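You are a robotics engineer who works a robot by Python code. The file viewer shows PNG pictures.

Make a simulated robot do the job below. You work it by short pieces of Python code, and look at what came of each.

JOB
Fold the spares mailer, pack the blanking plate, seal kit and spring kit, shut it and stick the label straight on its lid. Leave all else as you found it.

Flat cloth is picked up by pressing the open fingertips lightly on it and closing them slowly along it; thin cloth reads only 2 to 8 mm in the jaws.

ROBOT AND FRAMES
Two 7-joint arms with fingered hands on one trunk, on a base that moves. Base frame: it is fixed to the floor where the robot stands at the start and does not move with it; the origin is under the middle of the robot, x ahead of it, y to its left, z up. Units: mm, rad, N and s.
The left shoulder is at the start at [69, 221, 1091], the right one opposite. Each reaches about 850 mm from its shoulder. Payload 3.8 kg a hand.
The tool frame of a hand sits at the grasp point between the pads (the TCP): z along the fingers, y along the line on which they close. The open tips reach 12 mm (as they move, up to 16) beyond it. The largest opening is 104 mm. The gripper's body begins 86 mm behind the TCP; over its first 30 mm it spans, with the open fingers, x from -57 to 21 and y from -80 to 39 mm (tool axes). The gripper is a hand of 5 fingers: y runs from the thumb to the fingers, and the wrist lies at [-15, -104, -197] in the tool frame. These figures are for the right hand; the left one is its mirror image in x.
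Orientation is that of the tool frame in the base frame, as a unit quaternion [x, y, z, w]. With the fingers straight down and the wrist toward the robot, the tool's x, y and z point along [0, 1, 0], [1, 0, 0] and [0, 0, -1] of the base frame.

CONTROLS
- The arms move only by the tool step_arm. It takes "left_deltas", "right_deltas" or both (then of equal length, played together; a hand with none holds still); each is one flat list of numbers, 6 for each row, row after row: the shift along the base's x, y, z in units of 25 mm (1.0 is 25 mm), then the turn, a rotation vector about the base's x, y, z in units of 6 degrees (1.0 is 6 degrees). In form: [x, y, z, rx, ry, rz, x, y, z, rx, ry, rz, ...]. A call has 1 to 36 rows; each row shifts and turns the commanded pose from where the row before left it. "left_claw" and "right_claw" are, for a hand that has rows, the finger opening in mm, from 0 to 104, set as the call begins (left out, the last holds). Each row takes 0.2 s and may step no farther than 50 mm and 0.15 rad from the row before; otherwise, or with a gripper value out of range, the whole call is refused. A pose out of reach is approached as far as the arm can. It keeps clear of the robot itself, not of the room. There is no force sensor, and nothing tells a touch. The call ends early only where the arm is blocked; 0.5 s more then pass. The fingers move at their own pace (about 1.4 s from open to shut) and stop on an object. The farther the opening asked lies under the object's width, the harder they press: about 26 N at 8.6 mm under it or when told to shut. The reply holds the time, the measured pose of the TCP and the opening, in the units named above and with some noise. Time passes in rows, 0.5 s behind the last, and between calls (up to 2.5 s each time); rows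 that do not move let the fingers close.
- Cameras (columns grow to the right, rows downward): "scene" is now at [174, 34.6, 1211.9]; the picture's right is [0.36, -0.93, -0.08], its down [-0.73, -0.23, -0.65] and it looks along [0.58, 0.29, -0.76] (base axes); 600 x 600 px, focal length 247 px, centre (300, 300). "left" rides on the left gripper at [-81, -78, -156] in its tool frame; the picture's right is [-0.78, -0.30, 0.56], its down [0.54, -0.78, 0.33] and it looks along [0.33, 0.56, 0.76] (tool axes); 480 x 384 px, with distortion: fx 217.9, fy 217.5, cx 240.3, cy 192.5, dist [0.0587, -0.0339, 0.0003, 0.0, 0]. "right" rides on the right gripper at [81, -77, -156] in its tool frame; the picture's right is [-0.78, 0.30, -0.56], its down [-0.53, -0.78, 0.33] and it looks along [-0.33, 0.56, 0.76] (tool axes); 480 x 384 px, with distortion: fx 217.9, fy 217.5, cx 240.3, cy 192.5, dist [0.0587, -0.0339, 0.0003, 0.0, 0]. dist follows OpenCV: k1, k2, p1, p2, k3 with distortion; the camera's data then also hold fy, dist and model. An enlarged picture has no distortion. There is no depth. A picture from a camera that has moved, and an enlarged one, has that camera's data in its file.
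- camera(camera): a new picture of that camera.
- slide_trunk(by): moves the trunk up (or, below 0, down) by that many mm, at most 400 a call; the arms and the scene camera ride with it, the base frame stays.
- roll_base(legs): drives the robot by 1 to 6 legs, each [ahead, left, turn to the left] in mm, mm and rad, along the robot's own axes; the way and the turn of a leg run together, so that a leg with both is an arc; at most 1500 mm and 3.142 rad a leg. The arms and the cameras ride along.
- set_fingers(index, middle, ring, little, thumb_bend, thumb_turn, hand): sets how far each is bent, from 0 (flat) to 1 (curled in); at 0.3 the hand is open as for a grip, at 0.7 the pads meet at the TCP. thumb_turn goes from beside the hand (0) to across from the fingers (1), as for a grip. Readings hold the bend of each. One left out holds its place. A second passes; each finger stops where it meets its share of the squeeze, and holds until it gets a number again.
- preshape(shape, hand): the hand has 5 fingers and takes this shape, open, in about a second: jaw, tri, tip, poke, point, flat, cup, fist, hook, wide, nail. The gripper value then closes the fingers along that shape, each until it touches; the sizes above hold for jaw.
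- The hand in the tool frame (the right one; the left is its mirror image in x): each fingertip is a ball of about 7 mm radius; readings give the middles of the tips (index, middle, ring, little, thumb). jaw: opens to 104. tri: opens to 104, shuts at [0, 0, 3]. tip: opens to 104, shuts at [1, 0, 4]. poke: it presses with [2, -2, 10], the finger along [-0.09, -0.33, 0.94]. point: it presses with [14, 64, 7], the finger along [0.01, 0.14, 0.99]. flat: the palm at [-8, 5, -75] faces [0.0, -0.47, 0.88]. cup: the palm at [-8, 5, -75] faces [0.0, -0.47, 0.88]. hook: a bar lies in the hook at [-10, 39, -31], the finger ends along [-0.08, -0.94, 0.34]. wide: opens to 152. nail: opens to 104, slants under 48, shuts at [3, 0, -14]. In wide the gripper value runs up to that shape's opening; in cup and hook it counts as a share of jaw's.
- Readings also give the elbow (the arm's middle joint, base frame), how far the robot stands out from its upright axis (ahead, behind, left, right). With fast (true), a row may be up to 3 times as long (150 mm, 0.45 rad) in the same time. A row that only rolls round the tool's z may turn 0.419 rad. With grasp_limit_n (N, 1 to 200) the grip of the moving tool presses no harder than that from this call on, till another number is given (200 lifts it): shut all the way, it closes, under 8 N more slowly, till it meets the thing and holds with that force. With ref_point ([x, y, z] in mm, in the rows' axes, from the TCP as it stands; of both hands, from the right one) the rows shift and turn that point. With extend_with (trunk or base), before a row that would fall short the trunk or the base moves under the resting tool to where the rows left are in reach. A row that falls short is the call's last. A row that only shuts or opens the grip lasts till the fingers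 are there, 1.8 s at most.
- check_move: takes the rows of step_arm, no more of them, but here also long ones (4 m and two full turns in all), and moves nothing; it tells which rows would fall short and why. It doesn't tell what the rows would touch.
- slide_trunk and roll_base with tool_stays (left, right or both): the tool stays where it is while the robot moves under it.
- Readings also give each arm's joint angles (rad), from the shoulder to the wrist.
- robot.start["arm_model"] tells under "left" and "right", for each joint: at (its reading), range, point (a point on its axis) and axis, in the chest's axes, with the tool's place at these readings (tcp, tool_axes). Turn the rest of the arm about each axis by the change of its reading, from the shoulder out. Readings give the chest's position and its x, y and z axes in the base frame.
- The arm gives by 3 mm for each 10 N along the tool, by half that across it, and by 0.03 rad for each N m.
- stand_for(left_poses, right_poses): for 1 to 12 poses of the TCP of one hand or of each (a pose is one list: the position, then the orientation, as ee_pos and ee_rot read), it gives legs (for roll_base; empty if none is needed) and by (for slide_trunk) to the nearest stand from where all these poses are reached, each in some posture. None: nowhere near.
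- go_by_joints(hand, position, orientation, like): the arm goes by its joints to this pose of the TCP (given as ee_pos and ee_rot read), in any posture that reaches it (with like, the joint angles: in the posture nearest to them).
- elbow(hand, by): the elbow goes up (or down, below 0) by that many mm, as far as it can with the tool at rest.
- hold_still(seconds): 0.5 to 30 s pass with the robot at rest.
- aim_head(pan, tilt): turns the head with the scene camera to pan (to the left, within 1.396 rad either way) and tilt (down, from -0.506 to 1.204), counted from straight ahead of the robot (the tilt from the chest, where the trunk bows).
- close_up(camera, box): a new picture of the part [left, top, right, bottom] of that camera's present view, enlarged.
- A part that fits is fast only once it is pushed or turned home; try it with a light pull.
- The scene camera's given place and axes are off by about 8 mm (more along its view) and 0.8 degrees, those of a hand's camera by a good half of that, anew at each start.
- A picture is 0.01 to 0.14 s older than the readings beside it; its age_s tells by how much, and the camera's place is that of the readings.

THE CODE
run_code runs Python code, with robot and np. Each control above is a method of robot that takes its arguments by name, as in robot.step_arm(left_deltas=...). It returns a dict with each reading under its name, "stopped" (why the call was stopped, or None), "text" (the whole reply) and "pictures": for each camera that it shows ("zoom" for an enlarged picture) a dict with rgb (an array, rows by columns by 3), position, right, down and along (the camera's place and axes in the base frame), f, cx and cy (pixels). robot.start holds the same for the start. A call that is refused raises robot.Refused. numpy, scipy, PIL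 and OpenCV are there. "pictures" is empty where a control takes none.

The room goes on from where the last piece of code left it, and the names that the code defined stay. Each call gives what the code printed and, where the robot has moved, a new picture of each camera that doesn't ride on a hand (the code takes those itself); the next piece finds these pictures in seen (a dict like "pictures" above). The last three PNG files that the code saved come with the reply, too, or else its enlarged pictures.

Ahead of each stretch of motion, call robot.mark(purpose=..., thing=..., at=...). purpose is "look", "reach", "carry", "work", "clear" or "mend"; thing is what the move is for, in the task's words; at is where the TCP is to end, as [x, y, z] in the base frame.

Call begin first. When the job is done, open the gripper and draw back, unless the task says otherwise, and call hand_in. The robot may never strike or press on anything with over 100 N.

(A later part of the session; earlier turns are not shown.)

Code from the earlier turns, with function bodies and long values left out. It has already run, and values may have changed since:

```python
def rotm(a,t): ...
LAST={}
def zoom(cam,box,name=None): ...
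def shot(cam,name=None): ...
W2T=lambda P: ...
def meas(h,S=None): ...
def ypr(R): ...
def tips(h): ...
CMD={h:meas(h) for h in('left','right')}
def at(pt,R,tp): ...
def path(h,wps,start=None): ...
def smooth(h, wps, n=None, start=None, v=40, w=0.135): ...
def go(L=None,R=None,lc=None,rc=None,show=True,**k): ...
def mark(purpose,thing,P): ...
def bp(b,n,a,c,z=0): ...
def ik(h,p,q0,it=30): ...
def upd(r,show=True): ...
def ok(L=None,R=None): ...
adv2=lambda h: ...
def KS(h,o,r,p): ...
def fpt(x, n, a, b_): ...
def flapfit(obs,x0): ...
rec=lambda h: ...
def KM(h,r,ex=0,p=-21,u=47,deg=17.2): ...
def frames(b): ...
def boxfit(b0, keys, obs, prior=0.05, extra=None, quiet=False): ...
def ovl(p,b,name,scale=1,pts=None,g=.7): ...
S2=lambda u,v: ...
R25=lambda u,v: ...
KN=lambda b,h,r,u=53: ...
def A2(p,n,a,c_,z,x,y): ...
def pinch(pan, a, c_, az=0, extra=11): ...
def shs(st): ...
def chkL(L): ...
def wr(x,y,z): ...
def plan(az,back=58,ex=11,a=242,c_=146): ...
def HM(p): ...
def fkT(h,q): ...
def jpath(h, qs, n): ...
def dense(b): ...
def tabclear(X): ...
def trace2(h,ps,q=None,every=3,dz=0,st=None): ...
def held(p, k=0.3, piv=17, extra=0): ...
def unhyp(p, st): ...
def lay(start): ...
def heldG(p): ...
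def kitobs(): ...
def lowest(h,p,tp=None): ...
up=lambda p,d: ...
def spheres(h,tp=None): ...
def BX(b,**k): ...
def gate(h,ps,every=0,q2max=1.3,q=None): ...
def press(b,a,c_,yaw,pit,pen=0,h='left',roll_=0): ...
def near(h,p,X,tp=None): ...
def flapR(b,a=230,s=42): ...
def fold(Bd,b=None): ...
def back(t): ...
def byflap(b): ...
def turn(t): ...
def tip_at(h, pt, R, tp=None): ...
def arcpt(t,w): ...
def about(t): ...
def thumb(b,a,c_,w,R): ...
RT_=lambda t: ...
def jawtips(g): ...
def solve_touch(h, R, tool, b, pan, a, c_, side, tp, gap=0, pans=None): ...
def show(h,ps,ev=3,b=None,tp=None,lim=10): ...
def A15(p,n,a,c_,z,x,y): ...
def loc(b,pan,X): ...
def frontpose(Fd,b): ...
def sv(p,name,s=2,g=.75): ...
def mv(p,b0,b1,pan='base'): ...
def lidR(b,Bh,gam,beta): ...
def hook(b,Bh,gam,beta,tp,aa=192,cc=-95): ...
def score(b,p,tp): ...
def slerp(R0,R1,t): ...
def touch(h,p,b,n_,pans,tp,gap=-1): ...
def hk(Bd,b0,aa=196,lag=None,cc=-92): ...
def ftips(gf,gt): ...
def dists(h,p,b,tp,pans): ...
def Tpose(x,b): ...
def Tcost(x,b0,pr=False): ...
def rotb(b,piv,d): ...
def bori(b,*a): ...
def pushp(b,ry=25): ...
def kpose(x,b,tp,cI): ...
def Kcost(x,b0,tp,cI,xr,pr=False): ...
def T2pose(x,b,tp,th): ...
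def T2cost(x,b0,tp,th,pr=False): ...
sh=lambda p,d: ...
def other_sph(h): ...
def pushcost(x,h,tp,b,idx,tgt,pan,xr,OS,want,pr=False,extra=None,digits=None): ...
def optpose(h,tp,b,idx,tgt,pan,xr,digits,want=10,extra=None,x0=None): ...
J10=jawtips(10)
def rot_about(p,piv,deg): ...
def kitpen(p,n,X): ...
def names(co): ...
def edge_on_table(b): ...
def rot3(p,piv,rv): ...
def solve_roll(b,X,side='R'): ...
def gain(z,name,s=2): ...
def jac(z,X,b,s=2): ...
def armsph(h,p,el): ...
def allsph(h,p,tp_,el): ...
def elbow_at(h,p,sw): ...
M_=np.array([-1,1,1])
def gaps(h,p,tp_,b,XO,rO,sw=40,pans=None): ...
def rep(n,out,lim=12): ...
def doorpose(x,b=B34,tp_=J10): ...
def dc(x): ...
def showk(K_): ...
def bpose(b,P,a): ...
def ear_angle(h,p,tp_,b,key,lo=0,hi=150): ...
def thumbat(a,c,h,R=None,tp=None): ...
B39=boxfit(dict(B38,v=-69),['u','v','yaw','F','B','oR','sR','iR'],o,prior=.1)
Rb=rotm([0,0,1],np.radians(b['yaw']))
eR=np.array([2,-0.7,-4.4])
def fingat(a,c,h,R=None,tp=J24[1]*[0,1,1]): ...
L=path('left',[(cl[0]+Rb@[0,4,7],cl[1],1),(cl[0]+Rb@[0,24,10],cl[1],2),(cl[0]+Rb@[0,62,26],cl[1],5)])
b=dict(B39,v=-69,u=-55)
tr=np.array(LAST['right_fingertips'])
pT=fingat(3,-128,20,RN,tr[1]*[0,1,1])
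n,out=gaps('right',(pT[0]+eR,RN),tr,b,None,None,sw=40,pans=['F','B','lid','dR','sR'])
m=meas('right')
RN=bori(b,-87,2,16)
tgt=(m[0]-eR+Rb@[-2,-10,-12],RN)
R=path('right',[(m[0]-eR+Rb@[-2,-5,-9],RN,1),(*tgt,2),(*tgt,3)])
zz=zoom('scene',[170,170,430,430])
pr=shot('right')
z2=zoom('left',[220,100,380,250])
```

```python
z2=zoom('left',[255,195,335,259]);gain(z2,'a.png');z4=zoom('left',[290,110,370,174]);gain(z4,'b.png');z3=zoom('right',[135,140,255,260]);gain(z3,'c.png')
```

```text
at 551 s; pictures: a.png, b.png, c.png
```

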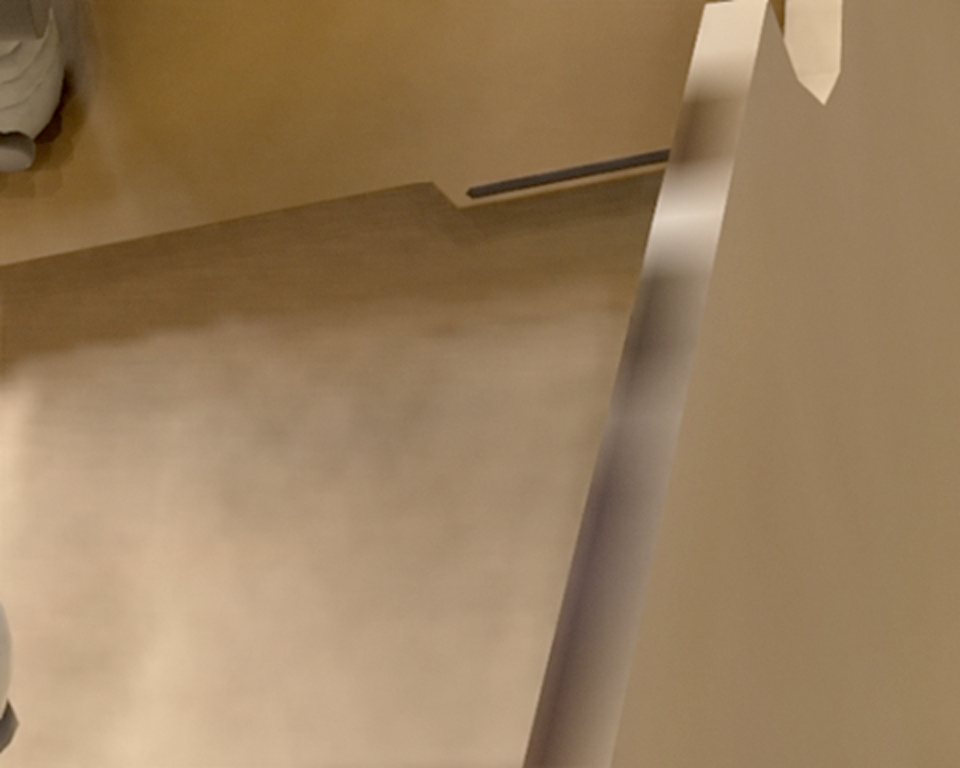

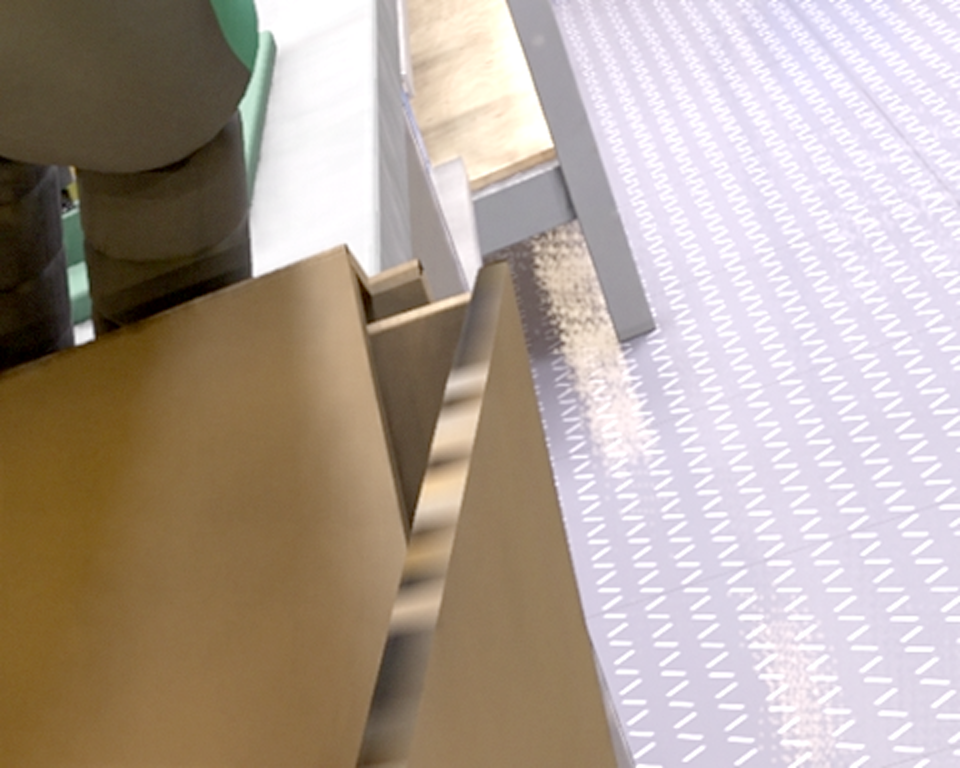

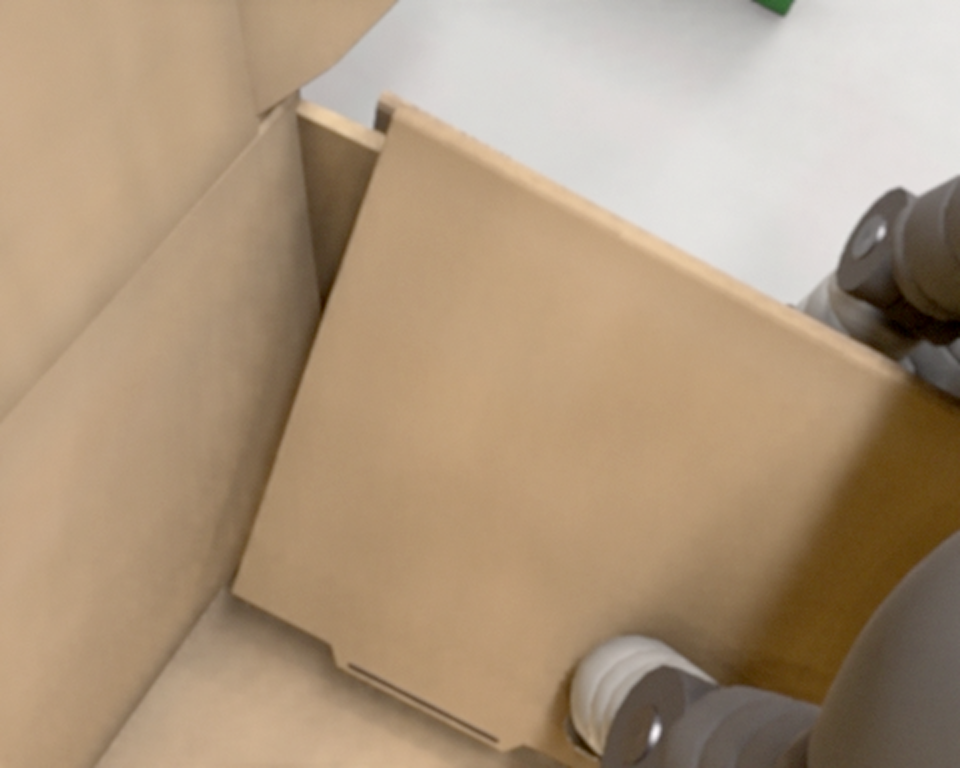

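```python
for i in range(15,40):
    n='B%d'%i
    if n in globals() and isinstance(globals()[n],dict):
        d=globals()[n];print(n,{k:round(float(d[k]),1) for k in('u','v','yaw','F','B','lid','eFR','eBR','oR','sR','iR')})
z5=zoom('left',[220,100,380,250])
o=[]
A2(zz,'lid',299,107.5,0,624,152);A2(zz,'lid',299,-107.5,0,1047,174);A2(zz,'dL',268,173.5,0,499,204);A2(zz,'iL',-70,274,0,300,658);A2(zz,'F',-151,115.5,0,573,618);A2(zz,'F',-76,115.5,-1.3,575,693);A2(zz,'F',-76,-115.5,-1.3,995,721)
A2(z4,'iR',-73,-201,-1.3,347,246);A2(z4,'oR',-77,-194.5,0,420,262);A2(z4,'F',-151,-115.5,0,493,263)
A2(z2,'iR',-29,-276.5,-1.3,459,208);A2(z2,'iR',-27,-273.8,-1.3,432,182)
A2(z3,'iR',73,-201,-1.3,398,110);A2(z3,'oR',77,-194.5,0,383,98);A2(z3,'B',151,-116,0,298,92);A2(z3,'iR',70,-274,-1.3,234,593);A2(z3,'iR',29,-276.5,-1.3,505,752)
B40=boxfit(dict(B39,v=-71,yaw=-5),['u','v','yaw','F','B','lid','dL','oR','sR','iR'],o,prior=.05)
b=B40;ovl(z4,b,'a.png',2);ovl(z3,b,'b.png',2)
print(loc(b,'base',tips('right')).round(1))
```

```text
B15 {'u': -75.6, 'v': -1.9, 'yaw': 3.3, 'F': 78.2, 'B': 38.6, 'lid': 0.0, 'eFR': -6.5, 'eBR': 0.8, 'oR': 0.0, 'sR': 0.0, 'iR': 0.0}
B16 {'u': -75.7, 'v': -0.2, 'yaw': 3.2, 'F': 77.4, 'B': 92.0, 'lid': 2.0, 'eFR': -6.2, 'eBR': 0.8, 'oR': 0.0, 'sR': 0.0, 'iR': 0.0}
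B17 {'u': -78.0, 'v': 0.0, 'yaw': 2.3, 'F': 78.0, 'B': 92.0, 'lid': 2.0, 'eFR': -6.2, 'eBR': 85.0, 'oR': 0.0, 'sR': 0.0, 'iR': 0.0}
B18 {'u': -76.0, 'v': 0.0, 'yaw': 3.5, 'F': 80.0, 'B': 92.0, 'lid': 2.0, 'eFR': 80.0, 'eBR': 110.0, 'oR': 0.0, 'sR': 0.0, 'iR': 0.0}
B19 {'u': -74.3, 'v': -3.6, 'yaw': 3.5, 'F': 75.3, 'B': 83.8, 'lid': -1.1, 'eFR': 60.0, 'eBR': 75.8, 'oR': 0.0, 'sR': 0.0, 'iR': 0.0}
B20 {'u': -66.1, 'v': -5.7, 'yaw': 1.3, 'F': 74.9, 'B': 88.1, 'lid': -5.7, 'eFR': 60.0, 'eBR': 75.8, 'oR': 0.0, 'sR': 0.0, 'iR': 0.0}
B21 {'u': -65.4, 'v': -6.1, 'yaw': 1.3, 'F': 75.4, 'B': 86.4, 'lid': -4.9, 'eFR': 66.0, 'eBR': 76.0, 'oR': 0.0, 'sR': 0.0, 'iR': 0.0}
B22 {'u': -55.7, 'v': -12.3, 'yaw': 5.3, 'F': 73.7, 'B': 79.4, 'lid': -2.4, 'eFR': 64.0, 'eBR': 74.0, 'oR': 0.0, 'sR': 0.0, 'iR': 0.0}
B23 {'u': -66.4, 'v': -11.2, 'yaw': -1.6, 'F': 73.7, 'B': 79.4, 'lid': -2.4, 'eFR': 64.0, 'eBR': 74.0, 'oR': 0.0, 'sR': 0.0, 'iR': 0.0}
B24 {'u': -71.3, 'v': -16.5, 'yaw': 0.9, 'F': 74.7, 'B': 78.4, 'lid': -9.6, 'eFR': 66.0, 'eBR': 75.0, 'oR': 0.0, 'sR': 0.0, 'iR': 0.0}
B25 {'u': -72.9, 'v': -19.5, 'yaw': 1.4, 'F': 74.0, 'B': 72.0, 'lid': -4.0, 'eFR': 69.6, 'eBR': 74.5, 'oR': 44.2, 'sR': 0.2, 'iR': 0.2}
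B26 {'u': -69.9, 'v': -20.7, 'yaw': 2.4, 'F': 69.8, 'B': 69.3, 'lid': -9.2, 'eFR': 88.0, 'eBR': 88.0, 'oR': 87.6, 'sR': 6.6, 'iR': 6.6}
B27 {'u': -70.4, 'v': -20.7, 'yaw': 2.4, 'F': 69.8, 'B': 73.0, 'lid': -9.2, 'eFR': 88.0, 'eBR': 88.0, 'oR': 87.6, 'sR': 6.6, 'iR': 6.6}
B28 {'u': -70.4, 'v': -20.7, 'yaw': 2.4, 'F': 70.0, 'B': 85.0, 'lid': -6.0, 'eFR': 90.0, 'eBR': 90.0, 'oR': 90.0, 'sR': 6.6, 'iR': 6.6}
B29 {'u': -71.5, 'v': -20.6, 'yaw': 2.1, 'F': 77.1, 'B': 81.1, 'lid': -4.7, 'eFR': 90.0, 'eBR': 90.0, 'oR': 96.1, 'sR': 39.3, 'iR': 39.4}
B30 {'u': -70.4, 'v': -21.3, 'yaw': 2.3, 'F': 76.4, 'B': 83.7, 'lid': -6.8, 'eFR': 105.0, 'eBR': 105.0, 'oR': 86.1, 'sR': 46.3, 'iR': 45.4}
B31 {'u': -70.4, 'v': -21.3, 'yaw': 2.3, 'F': 88.0, 'B': 83.7, 'lid': -6.8, 'eFR': 88.0, 'eBR': 88.0, 'oR': 86.1, 'sR': 46.3, 'iR': 45.4}
B32 {'u': -70.4, 'v': -23.3, 'yaw': 2.3, 'F': 86.0, 'B': 89.5, 'lid': -6.0, 'eFR': 90.0, 'eBR': 90.0, 'oR': 90.0, 'sR': 64.0, 'iR': 116.0}
B34 {'u': -70.3, 'v': -24.2, 'yaw': 2.8, 'F': 85.0, 'B': 85.0, 'lid': -4.0, 'eFR': 90.0, 'eBR': 90.0, 'oR': 90.0, 'sR': 64.0, 'iR': 116.0}
B35 {'u': -63.6, 'v': -26.8, 'yaw': -0.1, 'F': 85.4, 'B': 87.7, 'lid': -2.8, 'eFR': 90.0, 'eBR': 90.0, 'oR': 90.0, 'sR': 64.0, 'iR': 116.0}
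B36 {'u': -63.6, 'v': -26.3, 'yaw': -0.1, 'F': 85.4, 'B': 87.7, 'lid': -2.8, 'eFR': 90.0, 'eBR': 90.0, 'oR': 90.0, 'sR': 64.0, 'iR': 116.0}
B37 {'u': -56.4, 'v': -28.8, 'yaw': -2.9, 'F': 84.5, 'B': 89.8, 'lid': -4.8, 'eFR': 90.0, 'eBR': 90.0, 'oR': 90.0, 'sR': 64.0, 'iR': 116.0}
B38 {'u': -54.0, 'v': -49.9, 'yaw': -3.5, 'F': 84.9, 'B': 84.6, 'lid': -3.0, 'eFR': 90.0, 'eBR': 90.0, 'oR': 89.2, 'sR': 53.3, 'iR': 108.4}
B39 {'u': -56.6, 'v': -66.6, 'yaw': -3.1, 'F': 84.8, 'B': 84.7, 'lid': -3.0, 'eFR': 90.0, 'eBR': 90.0, 'oR': 89.4, 'sR': 55.0, 'iR': 106.2}
{'u': -52.1, 'v': -71.9, 'yaw': -5.6, 'F': 84.4, 'B': 82.3, 'lid': -1.4, 'dL': 0.9, 'oR': 88.9, 'sR': 45.7, 'iR': 103.6}
res [0.6 0.4 0.1 0.8 1.8 1.1 3.3 0.5 2.7 0.9 9.1 8.7 1.9 2.  1.3 4.9 7.3]
[[  16.1 -125.7   35.1]
 [  -0.6 -126.2   29.6]
 [ -16.3 -127.6   28.5]
 [ -34.8 -127.5   36.5]
 [  14.5  -84.1   35.7]]
at 551 s; pictures: a.png, b.png
```

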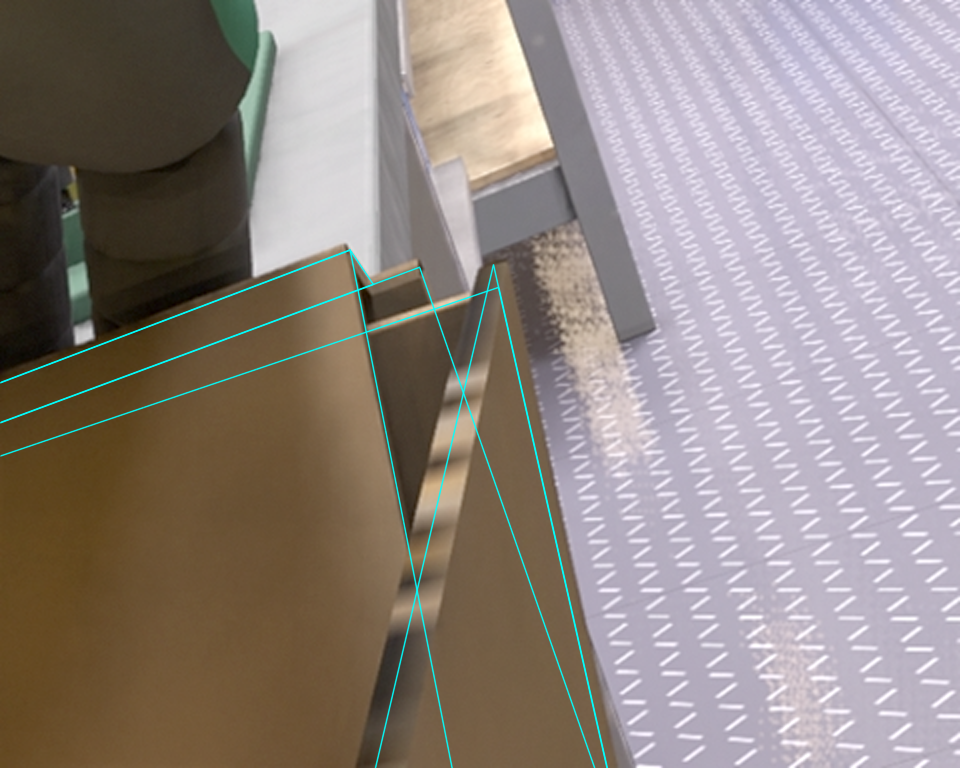

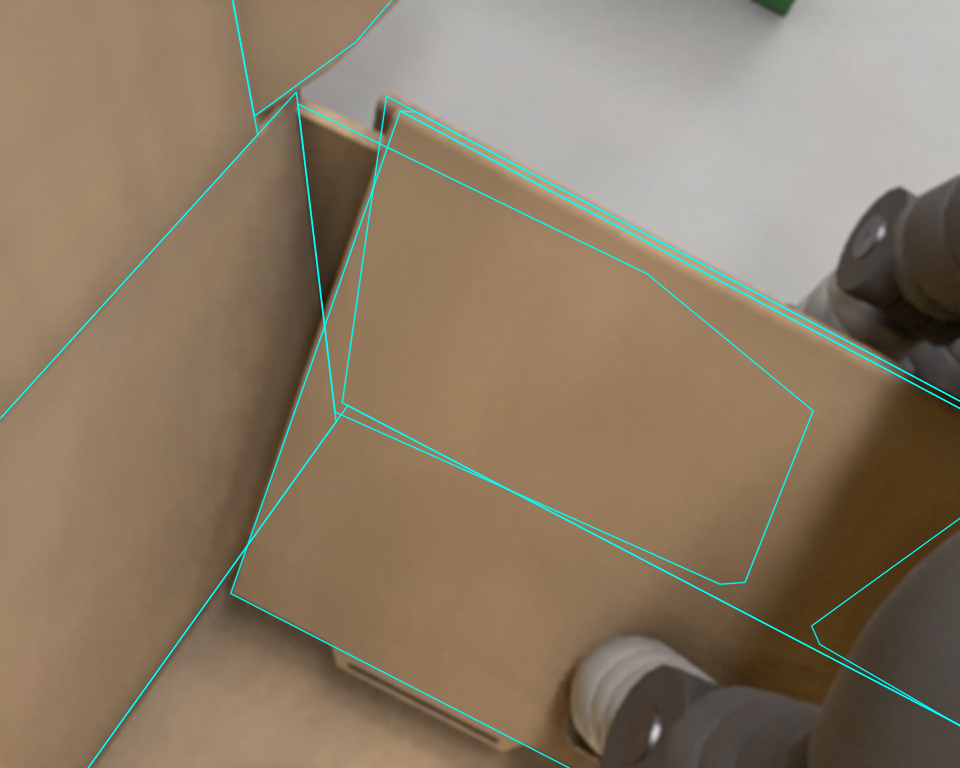

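```python
m=meas('right');Rb=rotm([0,0,1],np.radians(b['yaw']));RN=bori(b,-85,2,17.5)
R=path('right',[(m[0]-eR+Rb@[0,0,-1],RN,2),(m[0]-eR+Rb@[0,-2,-1],RN,1)])
go(None,R,rc=20,show=True)
R=path('right',[(CMD['right'][0]+Rb@[0,-7,-2],RN,2),(CMD['right'][0]+Rb@[0,-7,-2],RN,2)])
go(None,R,rc=0)
print(loc(b,'base',tips('right')).round(1),np.array(LAST['right_fingertips']))
zz=zoom('scene',[170,170,430,430]);pl=shot('left');pr=shot('right')
ovl(zz,b,'a.png',2);z2=zoom('left',[220,100,380,250]);gain(z2,'b.png');sv(pr,'c.png',2)
```

```text
t 551.8 stopped None
  left [-55.3 -79.5  42.1] [-68.2  37.3 -14.9] err [ 1.5 -0.4  2.2] grip 10.3 elbow [-297.  285.  299.] q [ 123   21 -191   84   25   70  123]
  right [ -54.  -178.5   38.2] [-91.2   2.7  18.2] err [ 3.5 -0.1 -3.1] grip 25.9 elbow [-410. -219.  166.] q [  51   16  -55  147  -40 -187  202]
t 552.7 stopped None
  left [-54.  -81.6  43.2] [-68.2  37.3 -14.9] err [ 2.8 -2.5  3.3] grip 10.3 elbow [-297.  285.  299.] q [ 123   20 -191   84   25   70  123]
  right [ -55.2 -185.    37.9] [-91.2   2.9  18. ] err [ 2.9  0.4 -1.4] grip 22.8 elbow [-413. -230.  171.] q [  52   18  -56  148  -38 -186  202]
[[  17.4 -133.1   35.5]
 [   0.6 -133.6   30.1]
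 [ -16.6 -132.3   28.6]
 [ -35.  -133.1   36.5]
 [  16.8  -93.7   34.6]] [[  6.9  20.9   4.3]
 [-10.7  19.8   4.2]
 [-27.4  17.1   0.3]
 [-42.4  16.9 -12.9]
 [  9.6 -18.5   4. ]]
at 553 s; pictures: scene, a.png, b.png, c.png
```

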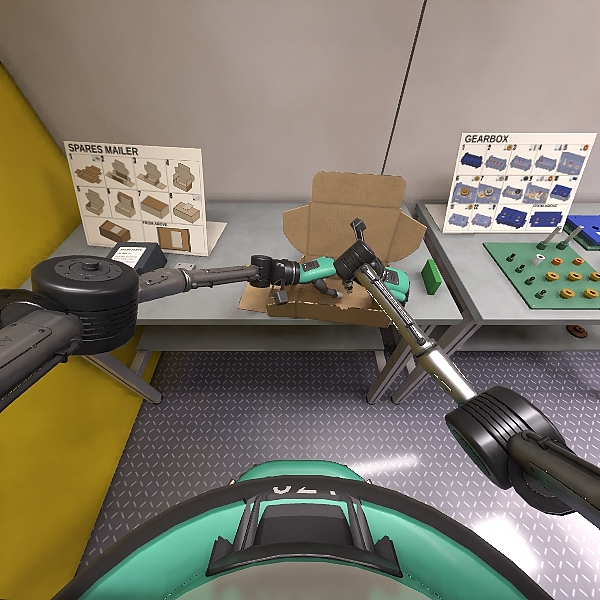

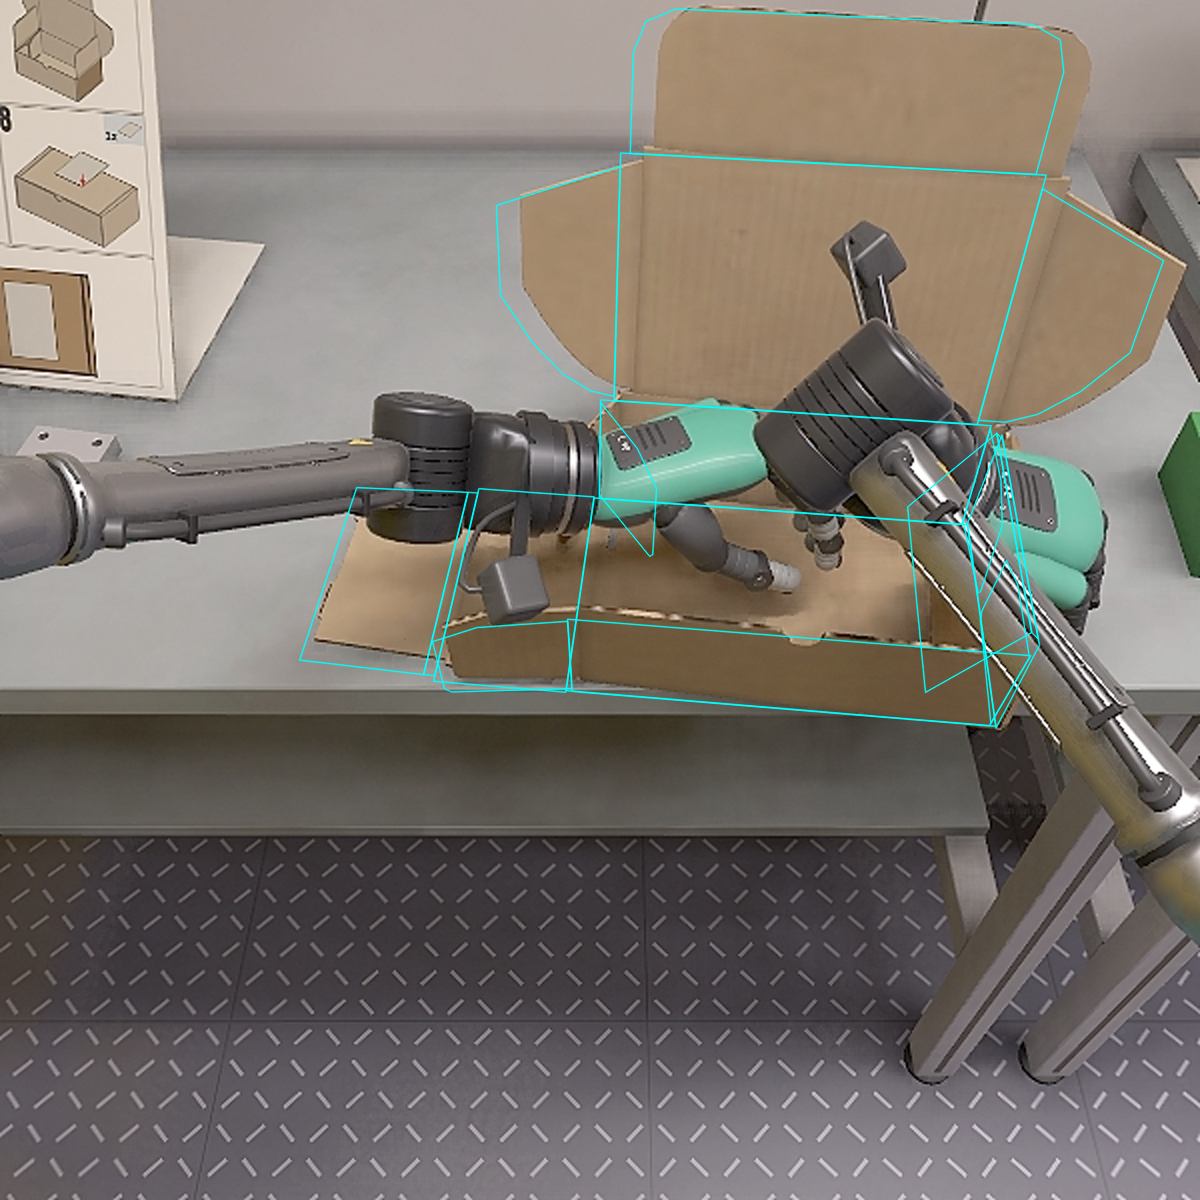

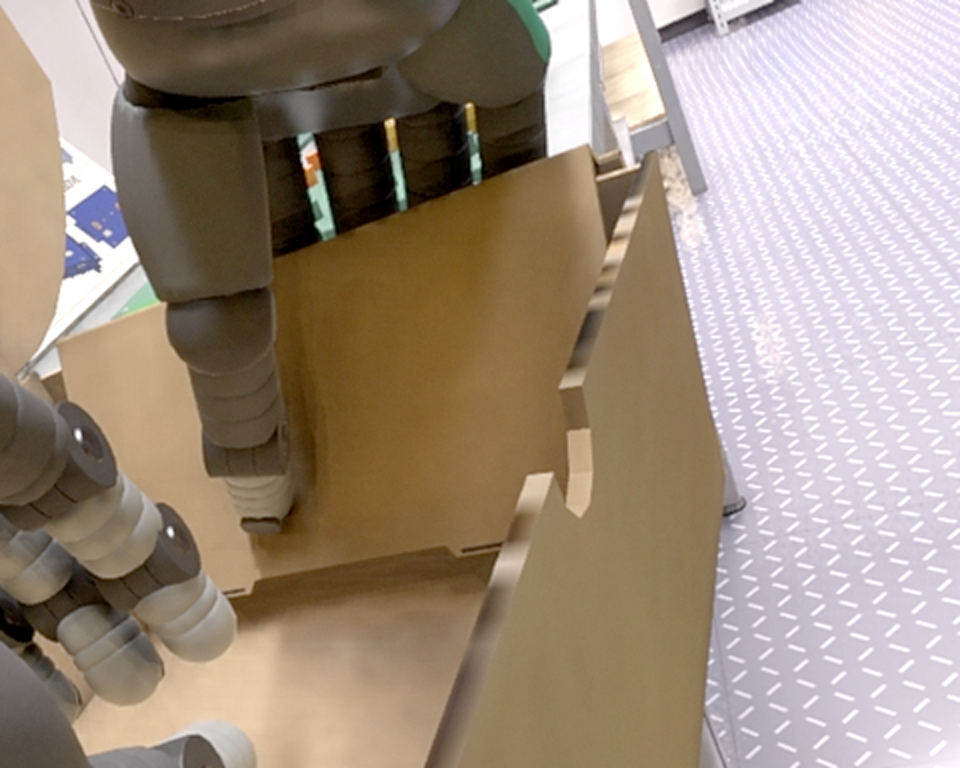

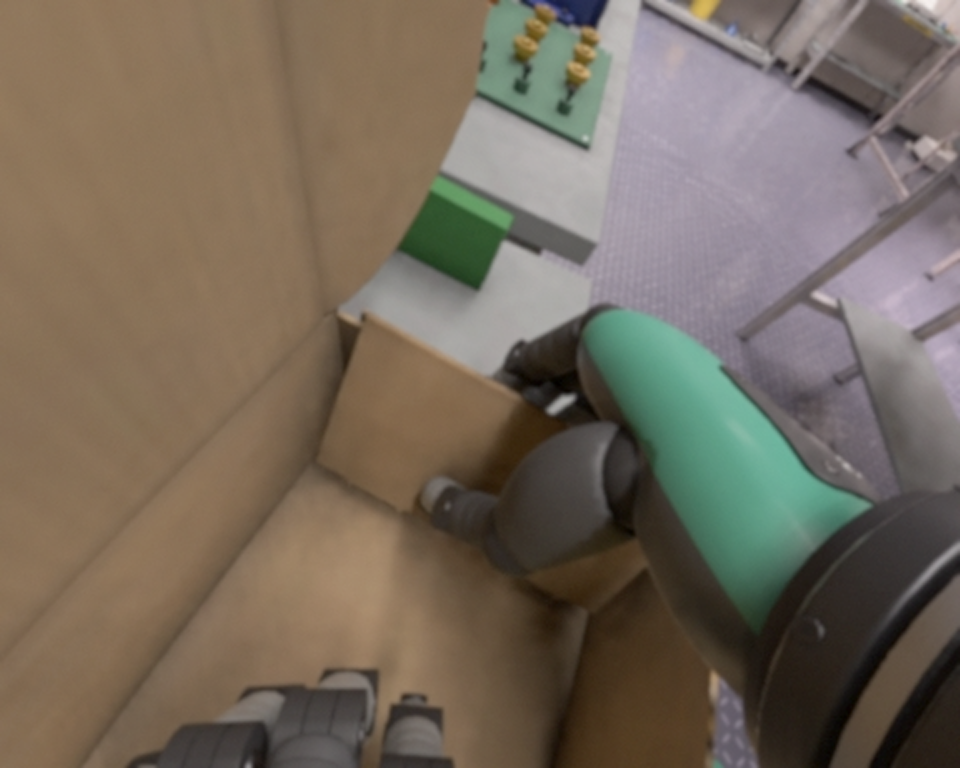

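```python
b=dict(B40,yaw=-8.0,v=-79,u=-48);Rb=rotm([0,0,1],np.radians(b['yaw']))
m=meas('right');tp=tips('right');piv=tp[:2].mean(0)
c0=CMD['right'];ax=Rb@[1,0,0]
def rotc(p,piv,ax,deg):
    Q=rotm(ax,np.radians(deg));return (piv+Q@(p[0]-piv),Q@p[1])
for s in (10,-10): print(s,ypr(rotc(c0,piv,ax,s)[1]))
pn=rotc(c0,piv+(c0[0]-m[0]),ax,-10)
R=path('right',[(*pn,4),(*pn,2)]);gate('right',R)
nL,XL,rL=allsph('left',meas('left'),J10,W2T(LAST['left_elbow']))
n,out=gaps('right',(pn[0]+eR,pn[1]),np.array(LAST['right_fingertips']),b,XL,rL,sw=40,pans=['F','B','lid','dR','sR']);print(rep(n,out,30))
```

```text
10 [-90.5  -7.9  18.8]
-10 [-90.4  11.9  16.2]
right end q [  55.   16.  -65.  139.  -48. -191.  201.] bad []
{'F': ('palm', 21.8), 'sR': ('little', 9.3), 'table': ('thumbtip', 18.8), 'other': ('wrist', 25.9)}
at 553 s; pictures: none, as the robot has not moved
```

```python
go(None,R,rc=0)
print(loc(b,'base',tips('right')).round(1),np.array(LAST['right_fingertips']))
zz=zoom('scene',[170,170,430,430]);pl=shot('left');pr=shot('right')
ovl(zz,b,'a.png',2);z2=zoom('left',[220,100,380,250]);gain(z2,'b.png');sv(pr,'c.png',2)
```

```text
t 554.0 stopped None
  left [-54.6 -81.7  43.5] [-68.2  37.3 -14.9] err [ 2.2 -2.6  3.6] grip 10.3 elbow [-300.  280.  296.] q [ 123   20 -191   84   25   70  123]
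  right [ -54.7 -184.    36.8] [-90.5  11.8  17.7] err [3.4 1.1 1.1] grip 22.6 elbow [-406. -218.  175.] q [  55   16  -65  139  -48 -190  203]
[[  18.  -126.    37.4]
 [   2.4 -127.3   31.5]
 [ -15.4 -127.7   31.3]
 [ -34.1 -128.1   36.6]
 [  15.9  -87.6   33.4]] [[  6.1  22.2   4.6]
 [-10.5  20.2   5.2]
 [-27.3  18.3  -0.4]
 [-43.3  17.4 -11.4]
 [ 10.1 -16.2   1.7]]
at 554 s; pictures: scene, a.png, b.png, c.png
```

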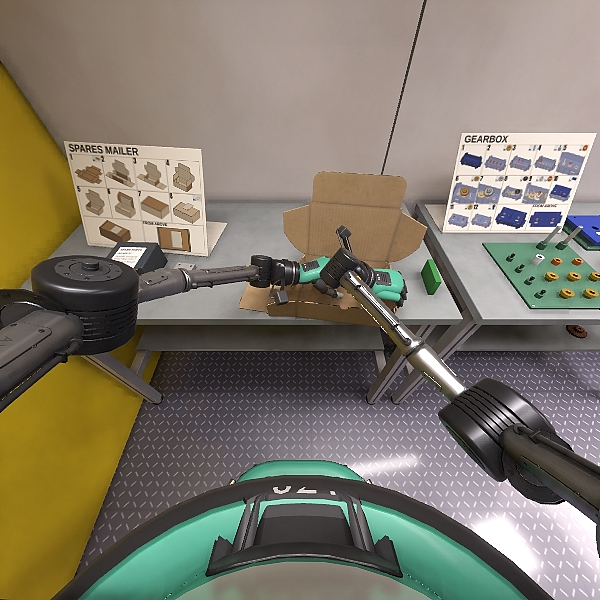

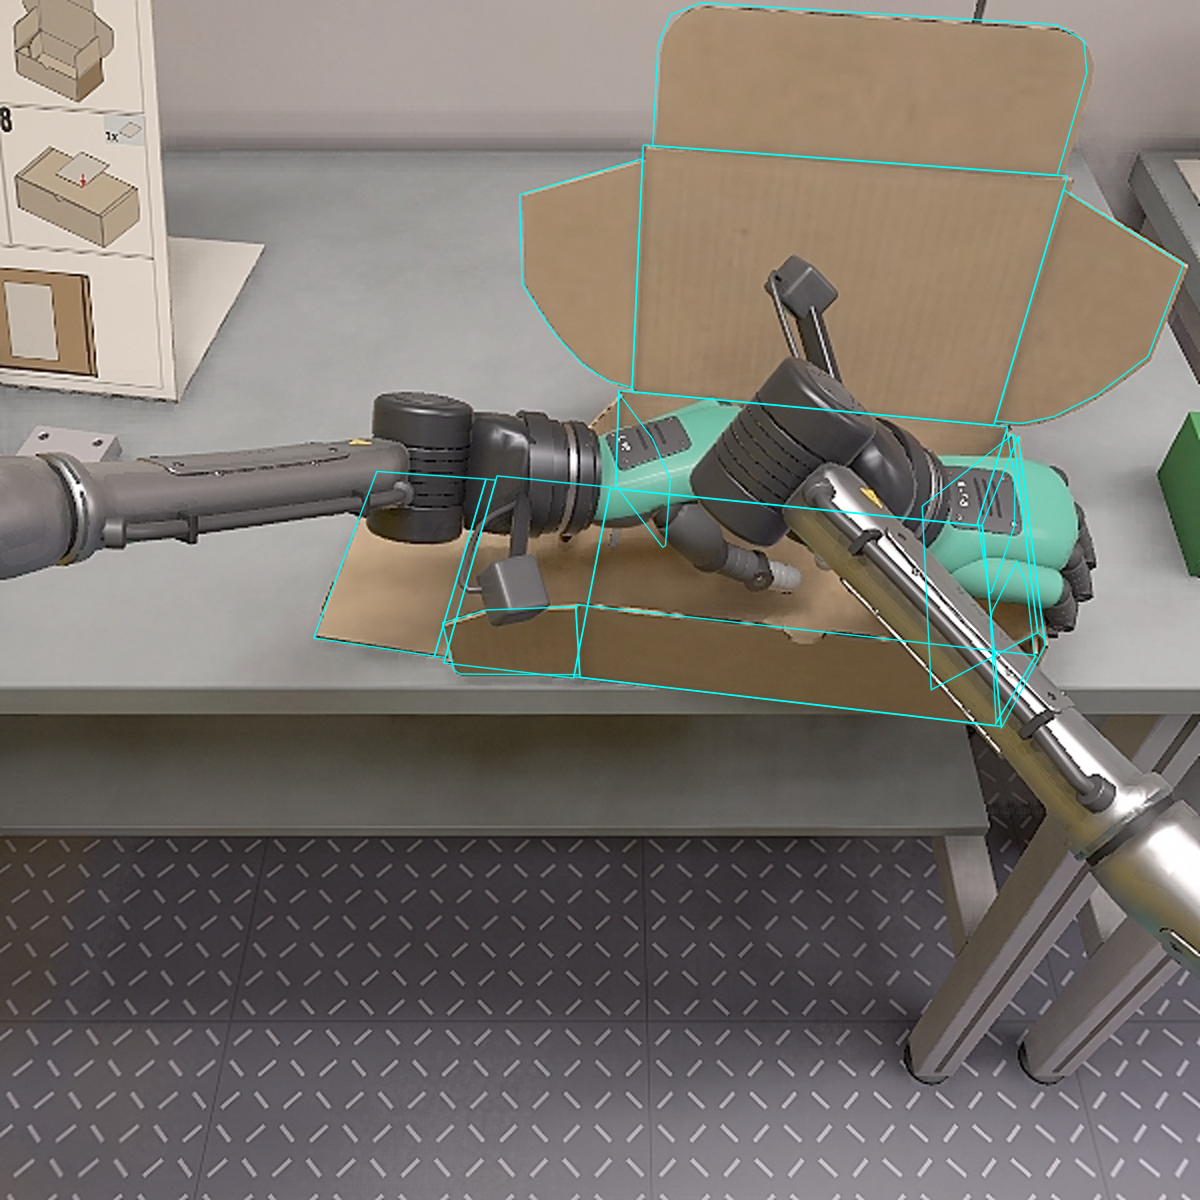

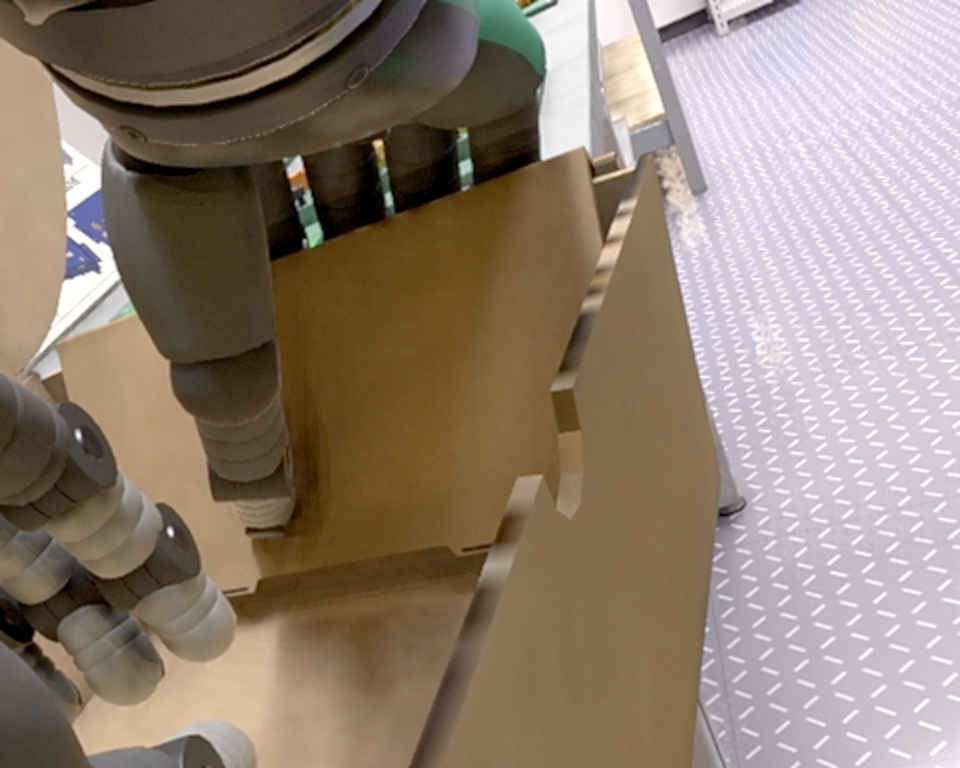

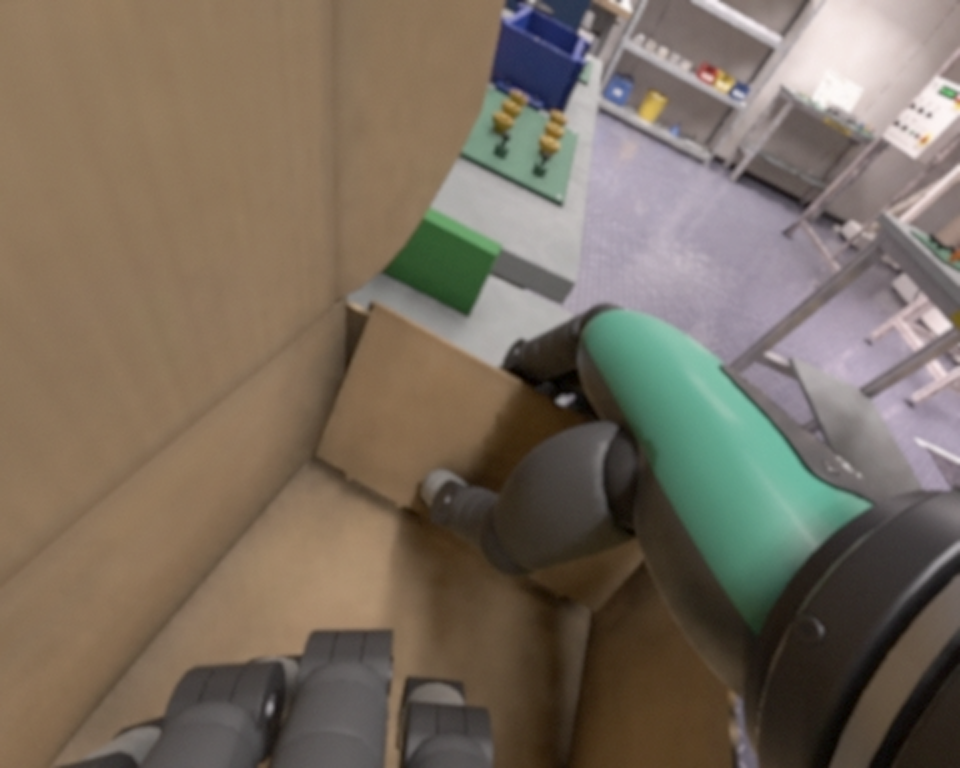

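```python
o=[]
A2(zz,'lid',299,107.5,0,645,146);A2(zz,'lid',299,-107.5,0,1072,178);A2(zz,'dL',268,173.5,0,521,195);A2(zz,'iL',-70,274,0,314,638);A2(zz,'F',-151,115.5,0,578,605);A2(zz,'F',-76,115.5,-1.3,580,679);A2(zz,'F',-76,-115.5,-1.3,1000,726);A2(zz,'B',151,115.5,0,619,391);A2(zz,'F',-151,-115.5,0,1040,655);A2(zz,'dR',268,-173.5,0,1188,266)
B41=boxfit(dict(b,eBL=70),['u','v','yaw','F','B','lid','dL','dR'],o);b=B41
bN=dict(b,u=-48,v=-20,yaw=0.)
# right: un-pitch about the fingertips, then carry the box
m=meas('right');piv=tips('right')[:2].mean(0);Rb=rotm([0,0,1],np.radians(b['yaw']))
pu=rotc(m,piv,Rb@[1,0,0],8);pN=mv(pu,b,bN);print(pN[0].round(1),ypr(pN[1]),loc(bN,'base',np.array(LAST['right_fingertips'])@pN[1].T+pN[0]).round(1))
q,e,el=ik('right',pN,LAST['right_joint angles']);print(np.round(q*100),e,el)
nR,XR,rR=allsph('right',pN,np.array(LAST['right_fingertips']),el)
JW=jawtips(104)+np.array([[0,7,-3]]*4+[[0,-7,-3]])
for ang in [(8,6,-25),(8,6,-15),(8,6,0),(0,6,-25),(8,6,-35)]:
    R_=bori(bN,*ang);g=(JW[0]+JW[1])/2*M_
    p=at(bp(bN,'base',37,131,82),R_,g)
    n,out=gaps('left',p,JW,bN,XR,rR,sw=40,pans=['F','B','lid','dL','eBL','eFL'])
    q,e,el=ik('left',p,LAST['left_joint angles'])
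    print(ang,loc(bN,'base',(JW*M_)@R_.T+p[0]).round(0).tolist(),rep(n,out,30),np.round(q*100),round(e,3))
```

```text
{'u': -47.5, 'v': -80.4, 'yaw': -7.9, 'F': 84.1, 'B': 83.2, 'lid': -1.5, 'dL': -0.7, 'dR': 19.5}
res [0.6 0.6 0.3 1.  0.2 1.1 1.3 0.9 0.6 0.5]
[ -40.8 -123.9   39.8] [-82.7   3.9  18.7] [[  17.2 -125.1   37.4]
 [   1.6 -125.5   31.4]
 [ -16.2 -125.9   31.2]
 [ -34.9 -127.    36.4]
 [  15.2  -86.5   38.8]]
[  57.   11.  -67.  141.  -38. -181.  201.] 6.875711242925115e-08 [-400.7 -205.   176.5]
(8, 6, -25) [[38.0, 124.0, 86.0], [36.0, 138.0, 78.0], [35.0, 156.0, 75.0], [28.0, 176.0, 85.0], [-94.0, 111.0, 71.0]] {'F': ('thumbtip', 1.9), 'eBL': ('middletip', -0.6), 'eFL': ('thumbtip', 2.9)} [  45.   61.  -74.  191.   30. -102.  116.] 0.0
(8, 6, -15) [[38.0, 123.0, 85.0], [36.0, 139.0, 79.0], [35.0, 156.0, 79.0], [28.0, 175.0, 93.0], [-94.0, 111.0, 70.0]] {'F': ('thumbtip', 1.9), 'eBL': ('middletip', 0.7), 'eFL': ('thumbtip', 3.0), 'other': ('cam', 6.2)} [  54.   55.  -82.  190.   22. -122.  114.] 0.0
(8, 6, 0) [[38.0, 123.0, 82.0], [36.0, 139.0, 82.0], [34.0, 156.0, 86.0], [27.0, 171.0, 104.0], [-94.0, 110.0, 70.0]] {'F': ('thumbtip', 1.8), 'eBL': ('middletip', 2.7), 'eFL': ('thumbtip', 3.1), 'other': ('cam', -35.9)} [  66.   45.  -95.  182.   11. -147.  109.] 0.0
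(0, 6, -25) [[37.0, 124.0, 86.0], [37.0, 138.0, 78.0], [39.0, 156.0, 75.0], [35.0, 177.0, 85.0], [-96.0, 129.0, 71.0]] {'F': ('thumbtip', 9.7), 'eBL': ('middletip', -0.6), 'eFL': ('thumbtip', 1.6)} [  70.   82. -102.  189.   52.  -82.  120.] 0.0
(8, 6, -35) [[37.0, 124.0, 87.0], [37.0, 138.0, 77.0], [36.0, 154.0, 70.0], [29.0, 176.0, 77.0], [-94.0, 111.0, 71.0]] {'F': ('thumbtip', 2.0), 'eBL': ('middletip', -2.1), 'eFL': ('thumbtip', 2.7)} [ 36.  64. -66. 190.  41. -82. 115.] 0.0
at 554 s; pictures: none, as the robot has not moved
```

```python
RW=bori(bN,8,6,-25);gW=(JW[0]+JW[1])/2*M_
pW=at(bp(bN,'base',37,131,82),RW,gW);eL=np.array([2,-2.5,3.5])
cl=CMD['left'];pre=(pW[0]+[-8,6,42]-eL,RW)
L=smooth('left',[(cl[0]+[-4,35,62],slerp(cl[1],RW,.08)),(cl[0]+[-14,110,92],slerp(cl[1],RW,.5)),pre],n=13)
c0=CMD['right'];pr1=(pu[0]-eR,pu[1]);pr2=(pN[0]-eR,pN[1])
R=path('right',[(*pr1,3)]);R=R+smooth('right',[pr2],n=len(L)-3,start=pr1)
for i,(p,q) in enumerate(zip(L,R)):
    t=max(0,(i-2)/(len(L)-3));bb=dict(b,**{k:b[k]+(bN[k]-b[k])*t for k in('u','v','yaw')})
    qq=(q[0]+eR,q[1]);nR,XR,rR=allsph('right',qq,np.array(LAST['right_fingertips']),elbow_at('right',qq,40))
    g=min(104,10+15*i)
    n,out=gaps('left',(p[0]+eL,p[1]),jawtips(g),bb,XR,rR,sw=50,pans=['F','B','lid','dL','eBL','eFL','iR']);print(i,rep(n,out,20))
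gate('left',L,3);gate('right',R);ok(L,R)
```

```text
0 {}
1 {'other': ('index', 18.9)}
2 {}
3 {}
4 {}
5 {}
6 {}
7 {}
8 {}
9 {}
10 {}
11 {}
12 {}
   0 [ 132.   35. -192.  108.   26.   58.  128.] elbow [-298.  326.  327.] wd [562.]
   3 [ 143.   62. -190.  151.   34.   22.  137.] elbow [-320.  399.  362.] wd [493.]
   6 [ 140.   81. -180.  178.   42.  -17.  143.] elbow [-351.  443.  363.] wd [437.]
   9 [ 132.   90. -168.  195.   43.  -55.  159.] elbow [-373.  463.  355.] wd [399.]
   12 [ 129.   92. -164.  202.   46.  -88.  178.] elbow [-378.  466.  352.] wd [380.]
left end q [ 129.   92. -164.  202.   46.  -88.  178.] bad []
right end q [  56.   11.  -66.  143.  -39. -182.  200.] bad []
check 13 rows: every row is in reach
left fingertips at the last pose, as now bent (base frame): [[565.0, 36.0, 970.0], [558.0, 50.0, 963.0], [552.0, 66.0, 959.0], [544.0, 83.0, 964.0], [540.0, 30.0, 966.0]]
right fingertips at the last pose, as now bent (base frame): [[684.0, -184.0, 888.0], [667.0, -189.0, 882.0], [652.0, -194.0, 882.0], [634.0, -201.0, 888.0], [669.0, -147.0, 889.0]]
at 554 s; pictures: scene
```

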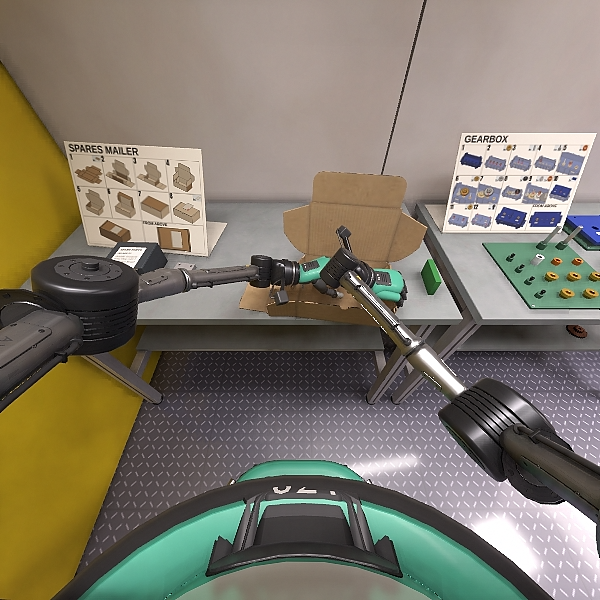

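```python
mark('reach','front wall and back ear of the mailer (to hold the walls upright)',pre[0])
go(L,R,lc=104)
r=robot.preshape(shape='wide',hand='left');upd(r)
print(np.array(LAST['left_fingertips']));print(np.array(LAST['right_fingertips']))
zz=zoom('scene',[170,170,430,430]);pl=shot('left');pr=shot('right')
ovl(zz,bN,'a.png',2);ovl(pl,bN,'b.png',2);sv(pr,'c.png',2)
```

```text
t 557.8 stopped None
  left [-83.2 107.  120.4] [  7.9   6.3 -25. ] err [ 2.6 -1.3  3.8] grip 98.0 elbow [-380.  466.  346.] q [ 126   92 -159  203   46  -90  175]
  right [ -40.3 -123.9   39.4] [-83.6   5.2  19.2] err [ 2.5 -0.7 -4.8] grip 22.4 elbow [-400. -205.  175.] q [  56   10  -67  140  -42 -182  202]
t 558.7 stopped None
  left [-83.1 107.1 120.7] [  7.9   6.3 -25. ] err [ 2.8 -1.2  4.1] grip 150.9 elbow [-380.  466.  346.] q [ 126   92 -159  203   46  -90  175]
  right [ -40.3 -124.    39.3] [-83.6   5.2  19.2] err [ 2.6 -0.8 -4.9] grip 21.0 elbow [-400. -205.  175.] q [  56   10  -67  140  -42 -182  201]
[[ -6.4  82.3 -14.4]
 [ 10.4  81.9 -12.4]
 [ 28.5  81.3 -13.4]
 [ 46.   76.  -36.1]
 [  0.  -81.7 -13. ]]
[[  5.2  20.4   4.1]
 [-10.5  18.3   4. ]
 [-28.3  16.   -0.4]
 [-41.8  15.7 -13.2]
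 [  8.8 -17.5   2.1]]
at 559 s; pictures: scene, a.png, b.png, c.png
```

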